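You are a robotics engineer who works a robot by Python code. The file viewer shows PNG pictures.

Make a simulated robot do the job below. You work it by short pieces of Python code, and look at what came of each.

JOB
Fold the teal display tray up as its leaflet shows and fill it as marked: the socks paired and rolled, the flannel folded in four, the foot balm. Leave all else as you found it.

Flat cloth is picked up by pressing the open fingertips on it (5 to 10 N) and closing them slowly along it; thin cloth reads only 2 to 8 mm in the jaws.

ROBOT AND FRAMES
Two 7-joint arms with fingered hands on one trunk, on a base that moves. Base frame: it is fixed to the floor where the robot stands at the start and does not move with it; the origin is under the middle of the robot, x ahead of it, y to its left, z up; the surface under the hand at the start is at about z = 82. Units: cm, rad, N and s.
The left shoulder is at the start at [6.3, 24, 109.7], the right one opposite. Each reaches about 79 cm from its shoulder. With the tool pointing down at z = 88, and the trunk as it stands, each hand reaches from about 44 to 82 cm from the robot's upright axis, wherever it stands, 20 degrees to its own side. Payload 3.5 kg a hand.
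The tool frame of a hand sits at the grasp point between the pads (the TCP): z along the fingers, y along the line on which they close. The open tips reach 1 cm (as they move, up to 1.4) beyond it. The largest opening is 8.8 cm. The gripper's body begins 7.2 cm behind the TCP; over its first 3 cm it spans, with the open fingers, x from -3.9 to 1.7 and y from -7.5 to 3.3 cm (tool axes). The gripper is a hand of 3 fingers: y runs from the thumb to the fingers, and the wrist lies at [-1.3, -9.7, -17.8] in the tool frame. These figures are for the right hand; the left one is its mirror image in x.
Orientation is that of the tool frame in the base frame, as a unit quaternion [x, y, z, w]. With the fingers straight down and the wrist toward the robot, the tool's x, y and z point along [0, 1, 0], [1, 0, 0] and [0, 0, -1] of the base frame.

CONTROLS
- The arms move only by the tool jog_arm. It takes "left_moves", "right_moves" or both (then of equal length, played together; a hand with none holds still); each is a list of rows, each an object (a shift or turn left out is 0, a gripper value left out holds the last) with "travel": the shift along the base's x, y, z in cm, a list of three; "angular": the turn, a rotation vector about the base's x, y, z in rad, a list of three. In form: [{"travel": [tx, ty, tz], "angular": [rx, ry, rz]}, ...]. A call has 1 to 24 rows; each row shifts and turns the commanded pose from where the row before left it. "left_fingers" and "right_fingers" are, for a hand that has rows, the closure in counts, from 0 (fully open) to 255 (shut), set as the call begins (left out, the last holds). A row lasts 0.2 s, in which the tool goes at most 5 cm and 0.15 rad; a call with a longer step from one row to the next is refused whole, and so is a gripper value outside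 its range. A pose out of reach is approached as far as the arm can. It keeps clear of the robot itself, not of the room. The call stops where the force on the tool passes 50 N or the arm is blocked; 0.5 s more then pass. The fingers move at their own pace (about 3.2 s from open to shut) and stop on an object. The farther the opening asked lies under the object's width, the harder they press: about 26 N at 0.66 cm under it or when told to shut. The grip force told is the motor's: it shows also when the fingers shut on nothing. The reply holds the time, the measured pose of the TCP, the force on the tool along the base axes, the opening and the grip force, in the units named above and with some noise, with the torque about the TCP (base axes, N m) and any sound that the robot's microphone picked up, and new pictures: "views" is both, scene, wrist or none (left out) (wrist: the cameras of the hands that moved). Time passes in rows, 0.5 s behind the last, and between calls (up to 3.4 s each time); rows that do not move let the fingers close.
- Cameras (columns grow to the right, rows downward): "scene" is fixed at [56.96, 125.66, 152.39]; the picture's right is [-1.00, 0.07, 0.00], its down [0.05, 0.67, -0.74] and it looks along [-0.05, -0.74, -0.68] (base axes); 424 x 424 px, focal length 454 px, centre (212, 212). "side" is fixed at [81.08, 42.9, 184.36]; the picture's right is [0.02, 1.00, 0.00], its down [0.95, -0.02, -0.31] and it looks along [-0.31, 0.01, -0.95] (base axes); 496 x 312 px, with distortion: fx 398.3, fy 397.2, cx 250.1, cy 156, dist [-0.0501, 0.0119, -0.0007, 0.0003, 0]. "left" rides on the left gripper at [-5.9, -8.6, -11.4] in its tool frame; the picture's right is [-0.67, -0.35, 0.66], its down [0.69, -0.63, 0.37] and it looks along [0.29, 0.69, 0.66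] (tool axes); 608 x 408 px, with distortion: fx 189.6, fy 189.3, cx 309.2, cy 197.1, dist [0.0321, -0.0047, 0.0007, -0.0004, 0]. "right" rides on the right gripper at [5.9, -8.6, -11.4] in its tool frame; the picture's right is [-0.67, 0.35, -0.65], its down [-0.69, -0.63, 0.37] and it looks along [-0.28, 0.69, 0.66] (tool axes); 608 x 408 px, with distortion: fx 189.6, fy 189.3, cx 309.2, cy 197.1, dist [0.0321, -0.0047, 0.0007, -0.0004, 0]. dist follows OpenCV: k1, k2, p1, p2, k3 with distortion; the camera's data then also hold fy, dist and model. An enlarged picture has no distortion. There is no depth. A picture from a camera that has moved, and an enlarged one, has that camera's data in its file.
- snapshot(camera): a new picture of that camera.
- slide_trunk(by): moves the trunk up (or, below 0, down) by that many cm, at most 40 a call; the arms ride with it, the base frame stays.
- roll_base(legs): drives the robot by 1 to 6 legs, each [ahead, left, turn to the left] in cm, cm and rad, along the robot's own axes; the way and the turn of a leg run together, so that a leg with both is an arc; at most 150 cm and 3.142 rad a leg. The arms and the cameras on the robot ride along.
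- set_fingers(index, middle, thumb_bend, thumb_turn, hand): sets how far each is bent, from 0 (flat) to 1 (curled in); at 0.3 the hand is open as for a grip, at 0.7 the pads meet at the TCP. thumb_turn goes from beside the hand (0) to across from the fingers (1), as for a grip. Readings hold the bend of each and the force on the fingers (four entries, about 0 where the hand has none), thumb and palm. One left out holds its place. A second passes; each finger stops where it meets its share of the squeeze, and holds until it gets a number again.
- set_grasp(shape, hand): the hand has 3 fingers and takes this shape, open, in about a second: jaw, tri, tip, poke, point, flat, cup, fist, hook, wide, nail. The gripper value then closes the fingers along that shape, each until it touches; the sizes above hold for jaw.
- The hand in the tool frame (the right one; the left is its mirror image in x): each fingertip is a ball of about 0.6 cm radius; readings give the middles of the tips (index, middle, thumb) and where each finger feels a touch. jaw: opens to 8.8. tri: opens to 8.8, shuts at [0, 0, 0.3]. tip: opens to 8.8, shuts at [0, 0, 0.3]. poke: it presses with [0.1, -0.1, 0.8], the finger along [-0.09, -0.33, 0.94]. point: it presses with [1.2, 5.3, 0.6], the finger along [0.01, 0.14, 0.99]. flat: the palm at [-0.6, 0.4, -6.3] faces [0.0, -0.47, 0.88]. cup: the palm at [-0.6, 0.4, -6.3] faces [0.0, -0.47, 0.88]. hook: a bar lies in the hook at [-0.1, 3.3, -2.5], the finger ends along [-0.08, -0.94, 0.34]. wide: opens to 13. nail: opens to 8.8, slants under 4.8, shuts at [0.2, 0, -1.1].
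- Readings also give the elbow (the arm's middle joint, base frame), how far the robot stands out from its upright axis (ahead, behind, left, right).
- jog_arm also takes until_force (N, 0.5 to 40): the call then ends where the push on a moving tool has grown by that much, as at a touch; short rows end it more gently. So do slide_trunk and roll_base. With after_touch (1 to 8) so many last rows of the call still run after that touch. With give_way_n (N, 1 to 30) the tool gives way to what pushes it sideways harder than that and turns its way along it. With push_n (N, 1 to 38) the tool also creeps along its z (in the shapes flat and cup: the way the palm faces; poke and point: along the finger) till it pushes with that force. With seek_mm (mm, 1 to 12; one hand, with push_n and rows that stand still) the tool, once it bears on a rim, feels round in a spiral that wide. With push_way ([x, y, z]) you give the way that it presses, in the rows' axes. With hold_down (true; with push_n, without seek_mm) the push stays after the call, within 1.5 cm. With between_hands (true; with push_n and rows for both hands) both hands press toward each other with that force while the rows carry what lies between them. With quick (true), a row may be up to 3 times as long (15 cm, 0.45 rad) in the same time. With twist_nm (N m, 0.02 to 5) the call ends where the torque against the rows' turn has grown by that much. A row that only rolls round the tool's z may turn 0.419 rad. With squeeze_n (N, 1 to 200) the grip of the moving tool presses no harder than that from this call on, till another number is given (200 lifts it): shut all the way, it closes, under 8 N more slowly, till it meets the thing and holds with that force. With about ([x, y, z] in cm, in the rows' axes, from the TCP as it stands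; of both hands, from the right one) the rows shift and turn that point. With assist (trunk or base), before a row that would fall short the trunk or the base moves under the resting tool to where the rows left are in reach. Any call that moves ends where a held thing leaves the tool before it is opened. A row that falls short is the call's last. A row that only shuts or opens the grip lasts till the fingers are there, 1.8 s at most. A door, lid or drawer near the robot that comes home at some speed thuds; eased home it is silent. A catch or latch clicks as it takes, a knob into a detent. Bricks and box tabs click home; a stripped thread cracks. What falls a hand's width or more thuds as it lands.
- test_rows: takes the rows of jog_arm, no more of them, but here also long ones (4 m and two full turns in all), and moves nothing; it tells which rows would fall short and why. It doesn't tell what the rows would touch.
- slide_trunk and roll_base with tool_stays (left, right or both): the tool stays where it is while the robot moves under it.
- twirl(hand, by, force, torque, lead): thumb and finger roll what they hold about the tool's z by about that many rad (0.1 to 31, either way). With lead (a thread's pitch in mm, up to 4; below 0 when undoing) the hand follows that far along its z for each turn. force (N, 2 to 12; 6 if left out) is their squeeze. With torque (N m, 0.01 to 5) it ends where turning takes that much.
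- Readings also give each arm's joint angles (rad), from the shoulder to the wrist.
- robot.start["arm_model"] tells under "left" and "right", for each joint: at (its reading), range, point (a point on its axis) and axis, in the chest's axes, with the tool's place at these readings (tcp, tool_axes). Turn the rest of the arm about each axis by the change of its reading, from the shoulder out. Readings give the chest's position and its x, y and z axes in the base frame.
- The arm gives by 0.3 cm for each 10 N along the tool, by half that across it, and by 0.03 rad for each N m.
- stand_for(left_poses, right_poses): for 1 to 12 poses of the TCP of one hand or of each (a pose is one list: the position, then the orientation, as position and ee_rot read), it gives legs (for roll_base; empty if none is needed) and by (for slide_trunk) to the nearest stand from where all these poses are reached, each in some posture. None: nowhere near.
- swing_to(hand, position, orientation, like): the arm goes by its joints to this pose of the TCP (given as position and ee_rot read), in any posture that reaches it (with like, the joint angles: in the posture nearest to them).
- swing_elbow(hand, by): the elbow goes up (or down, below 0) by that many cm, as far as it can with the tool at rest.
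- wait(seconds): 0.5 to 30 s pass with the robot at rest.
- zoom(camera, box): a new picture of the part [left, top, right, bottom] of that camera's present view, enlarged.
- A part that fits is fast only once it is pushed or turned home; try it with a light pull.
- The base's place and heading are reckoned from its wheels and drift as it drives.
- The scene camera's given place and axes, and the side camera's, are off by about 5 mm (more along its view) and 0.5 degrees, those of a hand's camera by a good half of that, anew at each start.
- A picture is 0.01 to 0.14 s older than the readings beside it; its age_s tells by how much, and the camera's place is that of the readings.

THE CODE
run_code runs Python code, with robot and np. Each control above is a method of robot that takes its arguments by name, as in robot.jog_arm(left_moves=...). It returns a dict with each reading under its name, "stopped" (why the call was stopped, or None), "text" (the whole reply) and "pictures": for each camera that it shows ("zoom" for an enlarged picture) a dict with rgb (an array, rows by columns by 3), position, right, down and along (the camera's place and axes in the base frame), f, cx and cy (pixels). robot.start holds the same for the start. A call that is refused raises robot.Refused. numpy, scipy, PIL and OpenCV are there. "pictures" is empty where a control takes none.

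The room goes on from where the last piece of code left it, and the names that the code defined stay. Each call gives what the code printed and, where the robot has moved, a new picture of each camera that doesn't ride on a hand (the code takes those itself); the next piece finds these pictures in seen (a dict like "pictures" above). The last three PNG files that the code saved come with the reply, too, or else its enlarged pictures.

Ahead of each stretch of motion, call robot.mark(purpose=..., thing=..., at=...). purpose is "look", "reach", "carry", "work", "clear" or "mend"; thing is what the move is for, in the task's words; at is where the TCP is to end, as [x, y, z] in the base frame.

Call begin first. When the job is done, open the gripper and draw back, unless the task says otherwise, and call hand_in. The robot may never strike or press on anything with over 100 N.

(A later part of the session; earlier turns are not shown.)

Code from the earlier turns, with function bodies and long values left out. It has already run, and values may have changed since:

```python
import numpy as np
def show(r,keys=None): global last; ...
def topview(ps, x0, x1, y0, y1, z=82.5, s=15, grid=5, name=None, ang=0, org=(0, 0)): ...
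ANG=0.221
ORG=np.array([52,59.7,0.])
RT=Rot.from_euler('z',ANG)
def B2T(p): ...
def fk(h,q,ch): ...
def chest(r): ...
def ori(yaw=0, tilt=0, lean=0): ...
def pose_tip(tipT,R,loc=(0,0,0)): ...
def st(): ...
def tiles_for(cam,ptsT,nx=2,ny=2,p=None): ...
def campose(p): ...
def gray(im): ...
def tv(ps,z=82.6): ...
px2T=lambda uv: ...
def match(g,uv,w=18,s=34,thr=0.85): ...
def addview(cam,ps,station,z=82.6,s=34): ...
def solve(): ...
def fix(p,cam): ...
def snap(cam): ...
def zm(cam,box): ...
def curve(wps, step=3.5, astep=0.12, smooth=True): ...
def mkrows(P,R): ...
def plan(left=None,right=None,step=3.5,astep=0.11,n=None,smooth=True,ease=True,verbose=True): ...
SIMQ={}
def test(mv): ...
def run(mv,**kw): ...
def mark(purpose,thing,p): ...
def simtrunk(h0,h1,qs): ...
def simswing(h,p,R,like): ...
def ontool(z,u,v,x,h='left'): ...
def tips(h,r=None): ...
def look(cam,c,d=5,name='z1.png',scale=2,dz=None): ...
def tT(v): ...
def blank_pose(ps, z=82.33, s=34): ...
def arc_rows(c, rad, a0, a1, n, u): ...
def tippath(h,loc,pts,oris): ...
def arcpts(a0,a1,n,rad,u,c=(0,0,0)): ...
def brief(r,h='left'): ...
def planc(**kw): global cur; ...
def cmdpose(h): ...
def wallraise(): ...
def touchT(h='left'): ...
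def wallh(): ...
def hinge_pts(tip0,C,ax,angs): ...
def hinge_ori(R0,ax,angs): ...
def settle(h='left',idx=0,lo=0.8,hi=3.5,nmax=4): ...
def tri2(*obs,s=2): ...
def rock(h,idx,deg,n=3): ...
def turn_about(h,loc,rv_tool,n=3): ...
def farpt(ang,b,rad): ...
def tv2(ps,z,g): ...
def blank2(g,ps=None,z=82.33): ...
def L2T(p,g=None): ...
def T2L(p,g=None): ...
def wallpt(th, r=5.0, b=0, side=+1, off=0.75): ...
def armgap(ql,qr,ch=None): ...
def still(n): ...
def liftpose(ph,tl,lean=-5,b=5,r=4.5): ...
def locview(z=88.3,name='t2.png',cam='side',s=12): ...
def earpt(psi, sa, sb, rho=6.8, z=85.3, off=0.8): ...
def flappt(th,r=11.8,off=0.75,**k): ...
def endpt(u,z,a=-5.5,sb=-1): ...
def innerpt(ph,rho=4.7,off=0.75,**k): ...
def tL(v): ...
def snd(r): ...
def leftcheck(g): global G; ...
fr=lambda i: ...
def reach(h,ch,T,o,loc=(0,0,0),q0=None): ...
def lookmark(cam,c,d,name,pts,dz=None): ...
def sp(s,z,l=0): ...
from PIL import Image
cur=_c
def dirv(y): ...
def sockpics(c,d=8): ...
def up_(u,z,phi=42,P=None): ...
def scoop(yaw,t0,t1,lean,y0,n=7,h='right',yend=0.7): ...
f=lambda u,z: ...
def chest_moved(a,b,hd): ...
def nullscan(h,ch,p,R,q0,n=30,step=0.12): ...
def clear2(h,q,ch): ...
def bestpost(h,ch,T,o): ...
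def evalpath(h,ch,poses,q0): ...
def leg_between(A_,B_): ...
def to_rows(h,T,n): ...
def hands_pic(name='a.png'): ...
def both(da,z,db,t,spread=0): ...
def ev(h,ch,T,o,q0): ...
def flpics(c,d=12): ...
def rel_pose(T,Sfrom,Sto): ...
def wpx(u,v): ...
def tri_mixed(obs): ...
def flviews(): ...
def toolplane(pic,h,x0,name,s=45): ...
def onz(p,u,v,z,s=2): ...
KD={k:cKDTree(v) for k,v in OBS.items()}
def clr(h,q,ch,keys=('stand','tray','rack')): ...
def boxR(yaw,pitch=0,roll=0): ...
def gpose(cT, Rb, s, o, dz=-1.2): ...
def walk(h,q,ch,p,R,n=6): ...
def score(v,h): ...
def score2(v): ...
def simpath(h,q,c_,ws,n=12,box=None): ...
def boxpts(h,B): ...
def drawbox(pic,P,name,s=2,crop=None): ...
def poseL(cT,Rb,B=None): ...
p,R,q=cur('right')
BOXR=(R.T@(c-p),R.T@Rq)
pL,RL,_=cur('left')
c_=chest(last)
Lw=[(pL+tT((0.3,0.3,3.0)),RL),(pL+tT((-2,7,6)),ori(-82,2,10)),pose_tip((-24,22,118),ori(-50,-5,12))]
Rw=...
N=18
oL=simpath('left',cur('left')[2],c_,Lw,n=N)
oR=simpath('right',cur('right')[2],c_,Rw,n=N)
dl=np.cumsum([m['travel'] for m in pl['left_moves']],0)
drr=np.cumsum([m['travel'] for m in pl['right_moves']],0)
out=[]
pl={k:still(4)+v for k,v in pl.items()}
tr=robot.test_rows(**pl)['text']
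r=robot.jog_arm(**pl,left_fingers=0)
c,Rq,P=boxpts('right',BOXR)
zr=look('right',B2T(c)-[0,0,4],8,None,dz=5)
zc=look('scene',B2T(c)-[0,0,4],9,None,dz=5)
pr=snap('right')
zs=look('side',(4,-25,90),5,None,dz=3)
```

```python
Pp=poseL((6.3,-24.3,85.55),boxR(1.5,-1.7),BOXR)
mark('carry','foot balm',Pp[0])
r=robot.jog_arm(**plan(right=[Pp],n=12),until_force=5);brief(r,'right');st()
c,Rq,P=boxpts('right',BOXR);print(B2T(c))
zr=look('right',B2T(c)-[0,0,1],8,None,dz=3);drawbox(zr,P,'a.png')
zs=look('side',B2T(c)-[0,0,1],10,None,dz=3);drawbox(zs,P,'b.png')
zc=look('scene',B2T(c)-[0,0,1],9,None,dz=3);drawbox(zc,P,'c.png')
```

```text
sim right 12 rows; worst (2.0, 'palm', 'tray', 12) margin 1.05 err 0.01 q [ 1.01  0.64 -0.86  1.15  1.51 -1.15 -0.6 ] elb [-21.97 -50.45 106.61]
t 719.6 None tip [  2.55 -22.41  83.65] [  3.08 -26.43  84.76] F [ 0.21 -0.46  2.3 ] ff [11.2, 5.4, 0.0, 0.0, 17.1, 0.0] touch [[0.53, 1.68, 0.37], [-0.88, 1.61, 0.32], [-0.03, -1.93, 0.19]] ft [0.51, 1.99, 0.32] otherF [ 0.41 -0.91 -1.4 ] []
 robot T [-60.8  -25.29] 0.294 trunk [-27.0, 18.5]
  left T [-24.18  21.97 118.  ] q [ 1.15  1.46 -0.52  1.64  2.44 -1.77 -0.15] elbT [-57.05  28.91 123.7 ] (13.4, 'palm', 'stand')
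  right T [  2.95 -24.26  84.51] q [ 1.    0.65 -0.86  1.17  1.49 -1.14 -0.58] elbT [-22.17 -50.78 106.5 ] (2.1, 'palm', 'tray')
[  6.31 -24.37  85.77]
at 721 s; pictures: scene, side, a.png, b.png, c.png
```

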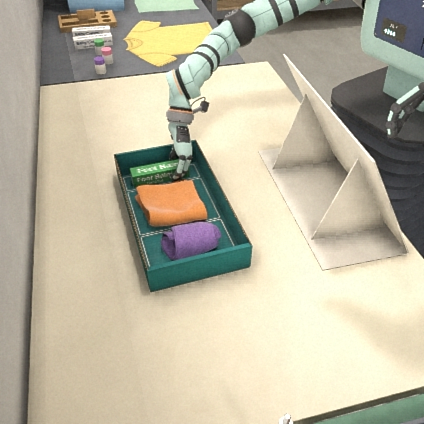

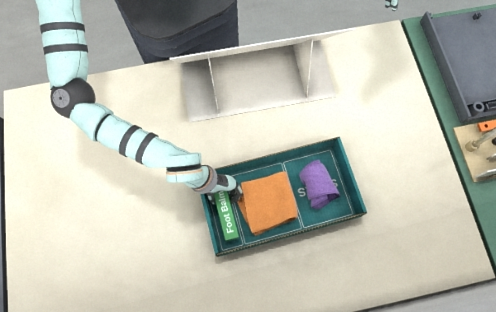

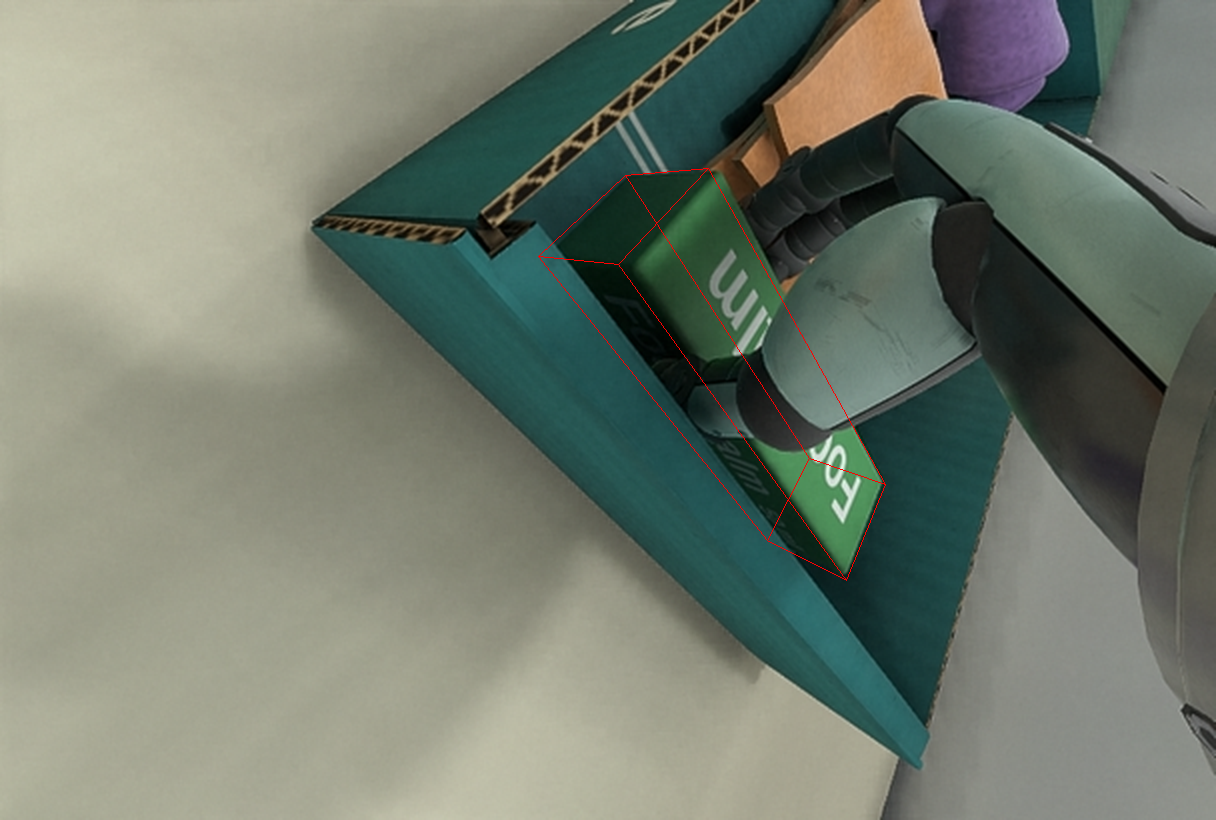

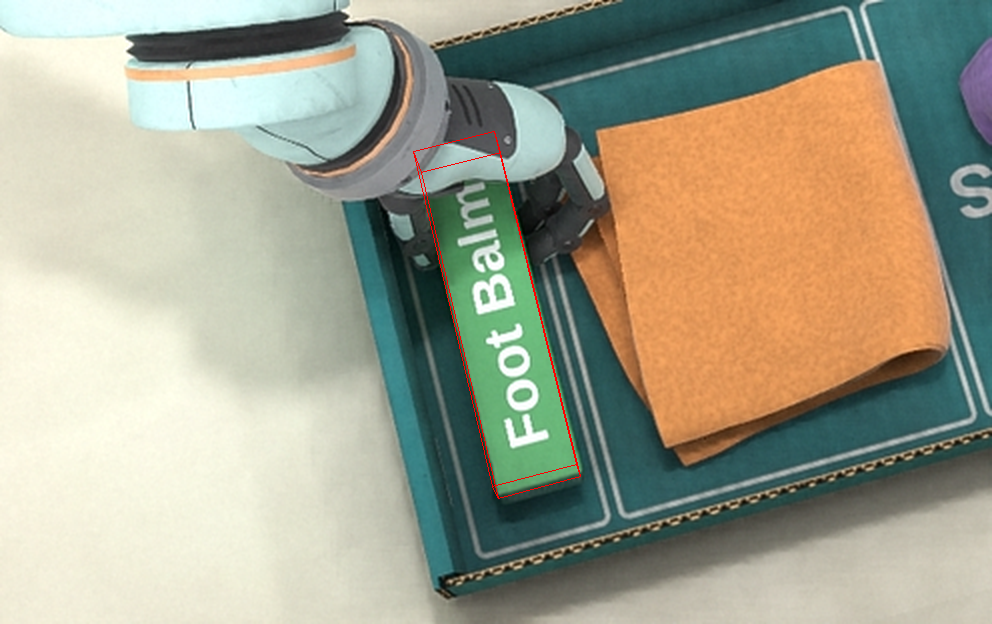

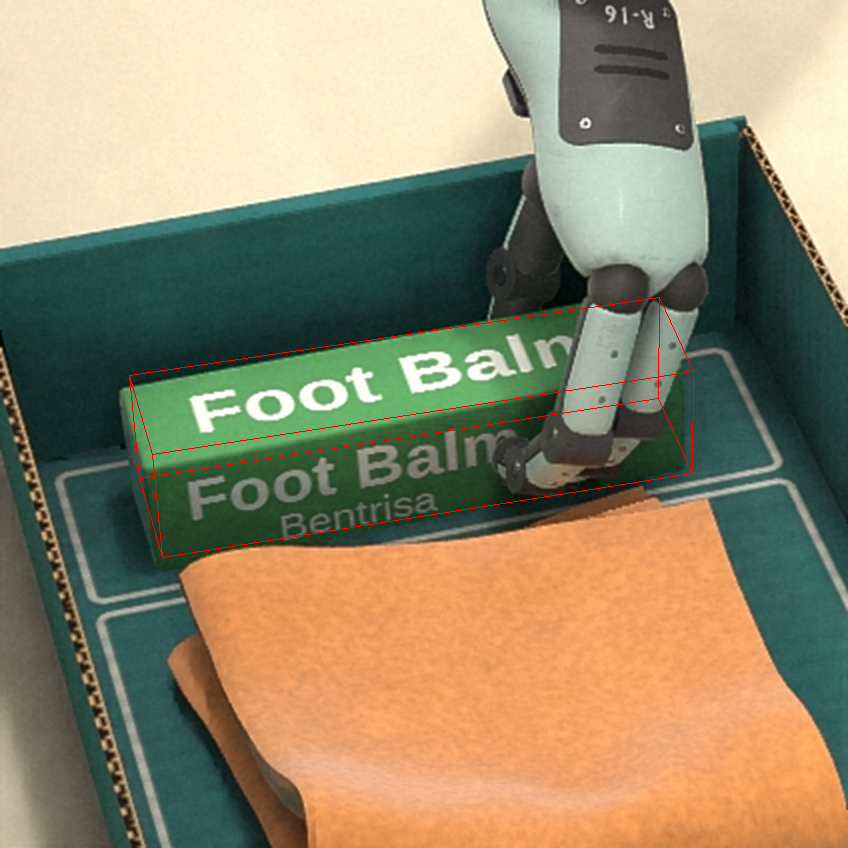

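```python
p,R,q=cur('right')
mark('clear','foot balm',p+[0,0,8])
rows=still(3)+[{'travel':[0.,0.,dz]} for dz in (0.6,1.1,1.6,2.2,2.5)]
r=robot.jog_arm(right_moves=rows,right_fingers=140);brief(r,'right');st()
zs=look('side',(6,-12,84),19,None,dz=2);topview([zs],-7,19,-31,10,z=83.2,s=26,grid=2,name='b.png',ang=ANG,org=ORG)
look('scene',(6,-12,85),15,'a.png',dz=4)
look('right',(6,-22,84),9,'c.png',dz=3)
```

```text
t 723.9 None tip [  2.6  -21.71  91.4 ] [  3.11 -26.88  92.71] F [-1.11  0.97 -3.6 ] ff [0.1, 0.0, 0.0, 0.1, 0.0, 0.0] touch None ft [0.44, 2.64, 0.28] otherF [-0.08 -0.8  -1.2 ] []
 robot T [-60.8  -25.29] 0.294 trunk [-27.0, 18.5]
  left T [-24.12  22.   117.96] q [ 1.15  1.46 -0.52  1.64  2.44 -1.77 -0.15] elbT [-57.05  28.91 123.7 ] (13.4, 'palm', 'stand')
  right T [  2.96 -24.21  92.34] q [ 1.09  0.75 -0.84  1.31  1.59 -1.31 -0.43] elbT [-20.95 -52.18 110.1 ] (7.8, 'palm', 'tray')
at 726 s; pictures: scene, side, b.png, a.png, c.png
```

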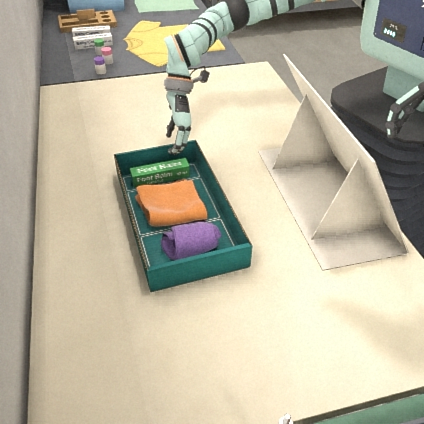

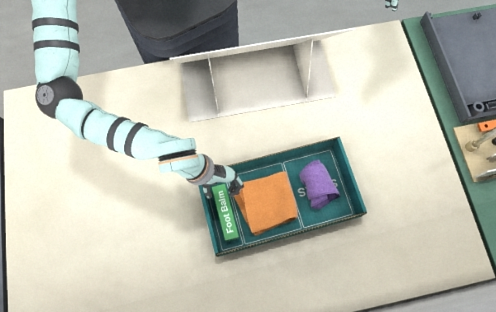

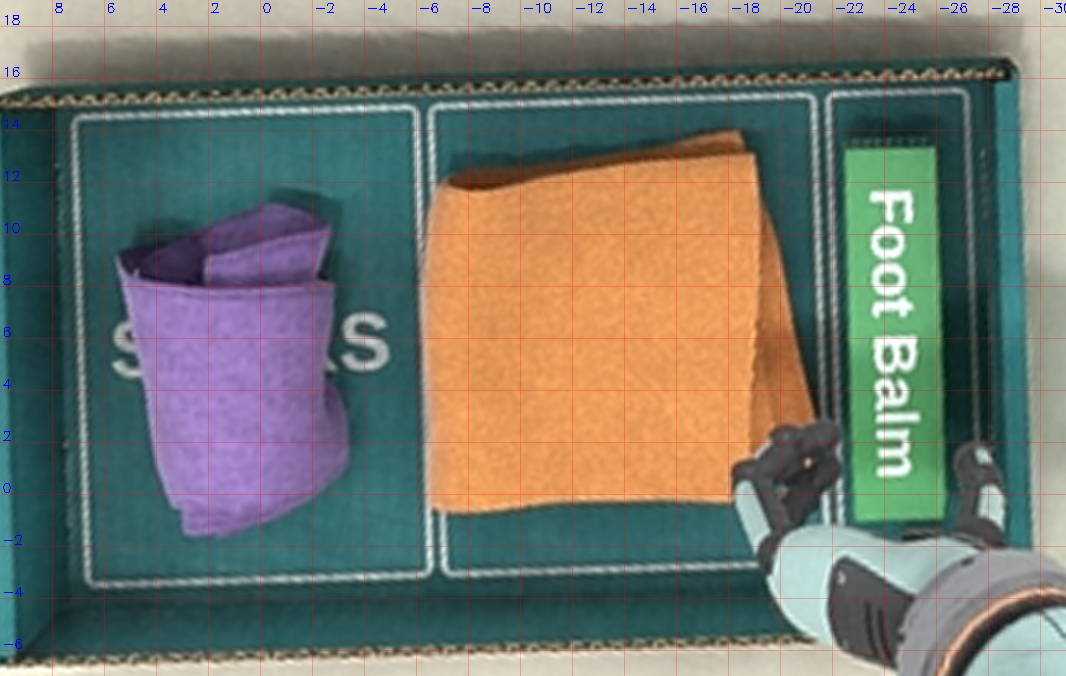

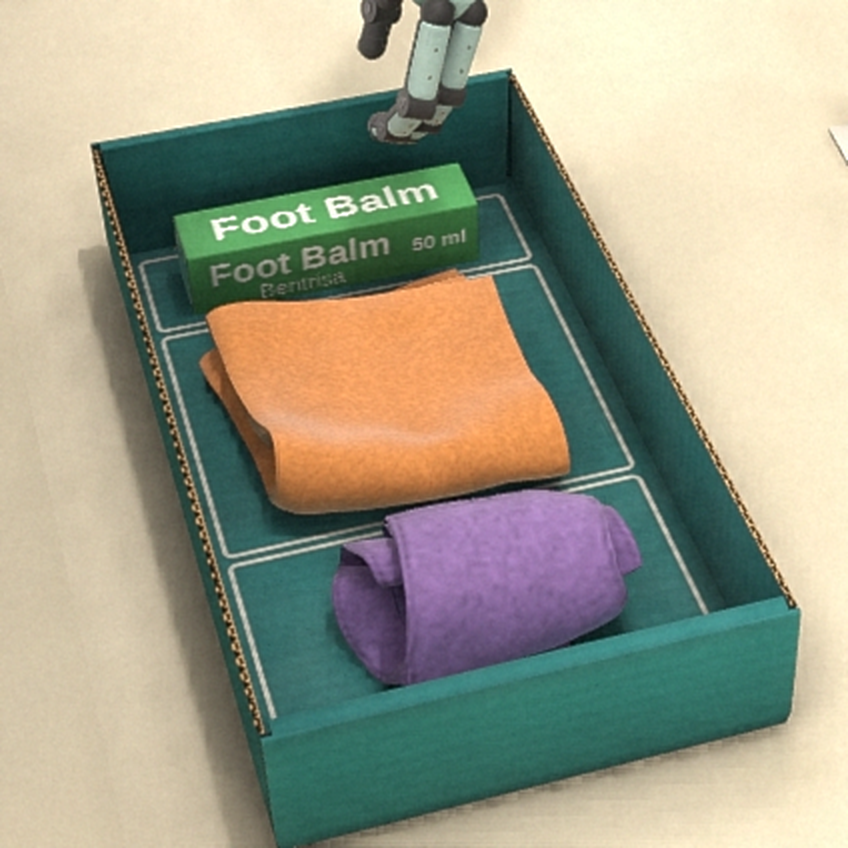

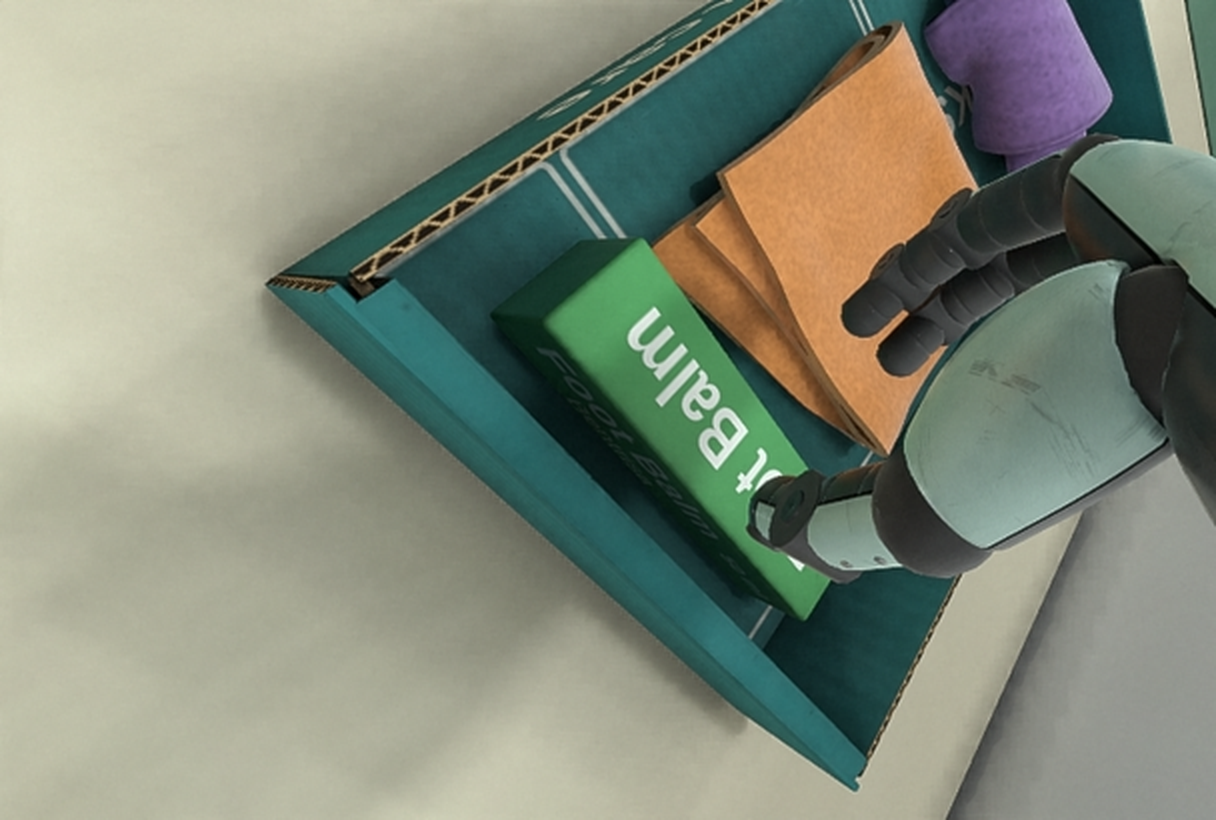

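```python
Rw=[pose_tip((0,-29,99),ori(85,-12,-16)),pose_tip((-8,-43,106),ori(60,-12,-10))]
pl=plan(right=Rw,n=12);tr=robot.test_rows(**pl)['text'];print(tr[:40])
if tr.startswith('every row') and clr('right',SIMQ['right'],chest(last))[0]>6:
    mark('clear','teal display tray',Rw[-1][0])
    r=robot.jog_arm(**pl,right_fingers=0);brief(r,'right');st();print(r['left_grip_width'],r['right_grip_width'])
P0=robot.start['pictures'];print(P0.keys())
a=np.hstack([P0['scene']['rgb'],snap('scene')['rgb']]);Image.fromarray(a).resize((1526,763),Image.LANCZOS).save('a.png')
if 'side' in P0:
    b=np.vstack([P0['side']['rgb'],snap('side')['rgb']]);Image.fromarray(b).resize((893,1123),Image.LANCZOS).save('b.png')
look('side',(6,-11,85),19,'c.png',dz=3)
```

```text
sim right 12 rows; worst (8.9, 'palm', 'tray', 1) margin 0.53 err 0.00 q [ 0.98  1.54 -0.69  1.99  1.99 -1.45  0.32] elb [-30.13 -69.78 122.51]
every row is in reach
right fingertips a
t 730.5 None tip [ -5.97 -38.79 104.74] [-10.35 -47.45 106.97] F [ 0.01  0.51 -1.6 ] ff [0.1, 0.1, 0.1, 0.0, 0.1, 0.0] touch None ft [0.47, 4.89, 0.16] otherF [-0.76 -0.65 -1.4 ] []
 robot T [-60.8  -25.29] 0.294 trunk [-27.0, 18.5]
  left T [-24.05  21.93 117.96] q [ 1.15  1.45 -0.52  1.63  2.44 -1.77 -0.15] elbT [-56.95  28.89 123.7 ] (13.4, 'palm', 'stand')
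  right T [ -7.92 -43.11 106.01] q [ 0.98  1.54 -0.7   1.99  1.99 -1.44  0.31] elbT [-30.33 -69.75 122.7 ] (18.0, 'cam', 'stand')
7.93 8.27
dict_keys(['scene', 'right', 'left', 'side'])
at 732 s; pictures: scene, side, a.png, b.png, c.png
```

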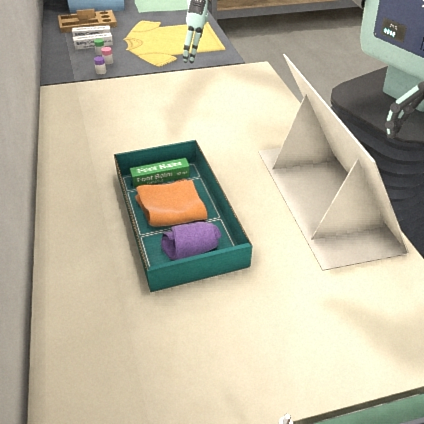

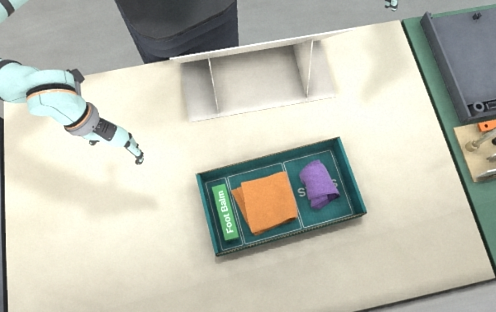

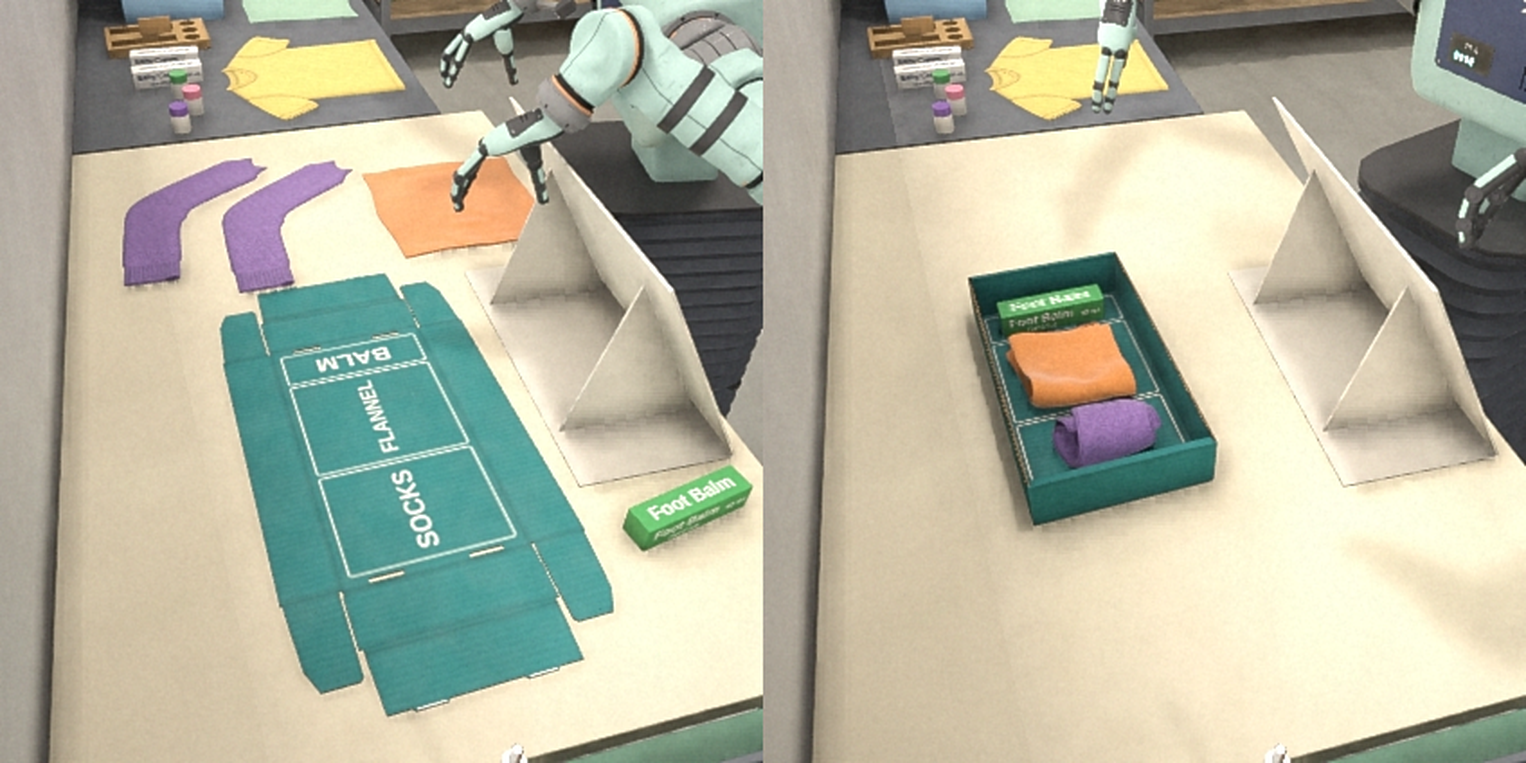

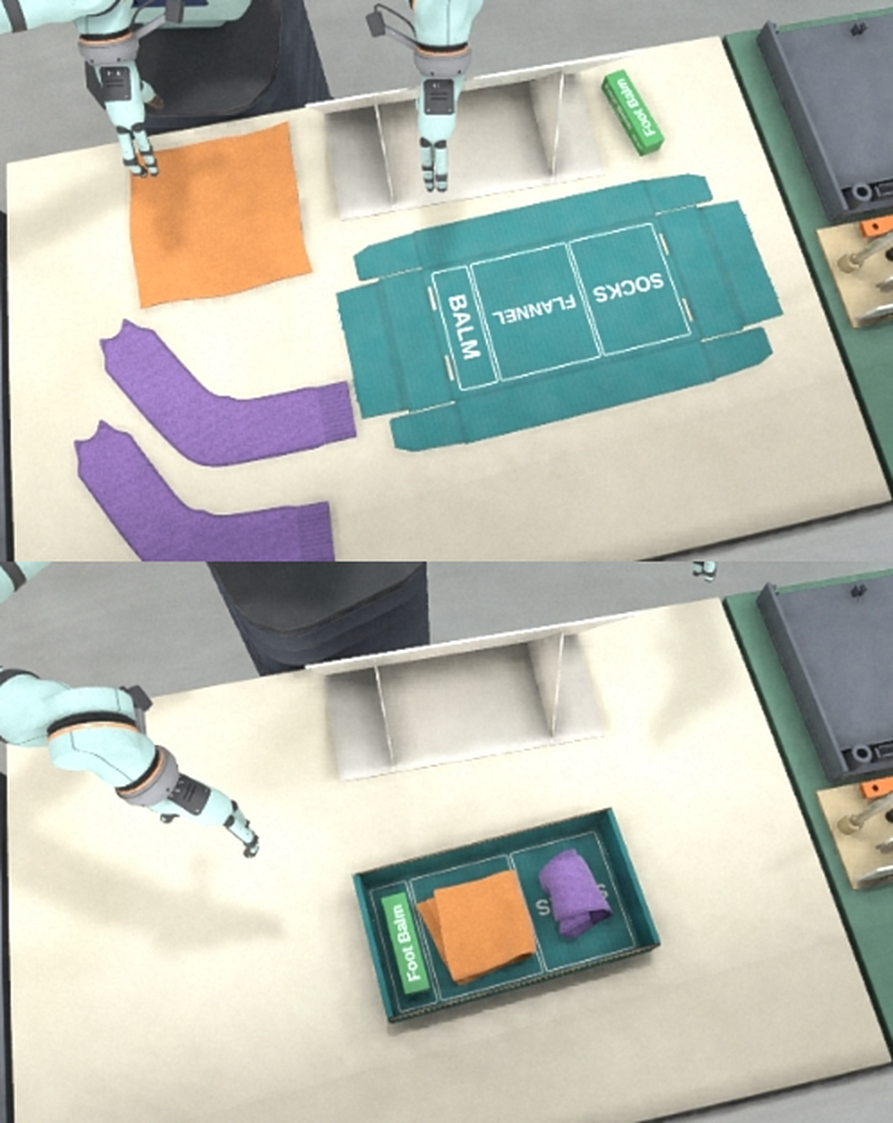

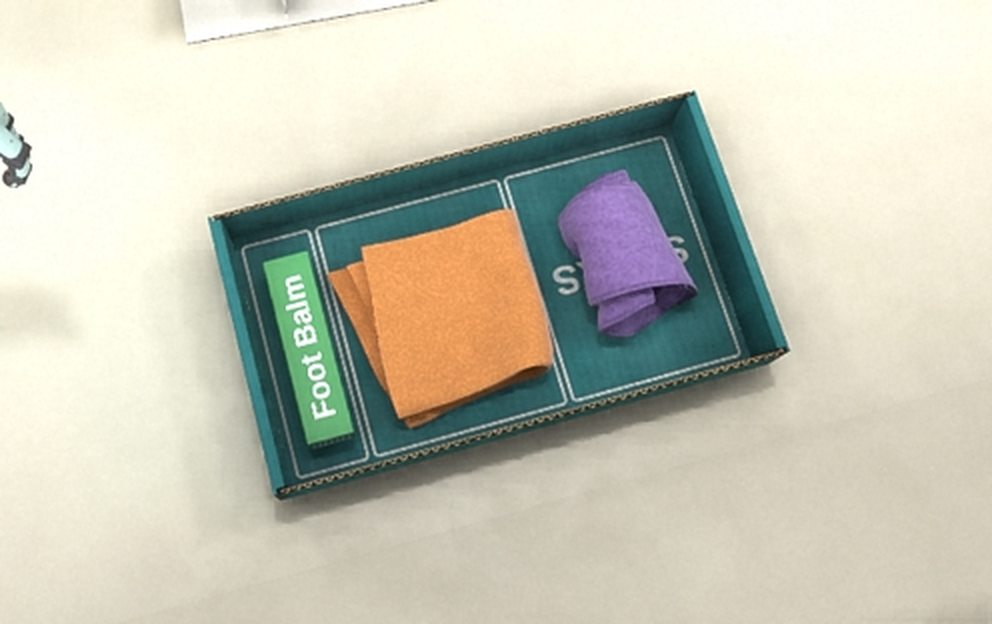

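Request:
hand_in()

```text
Handed in.
```

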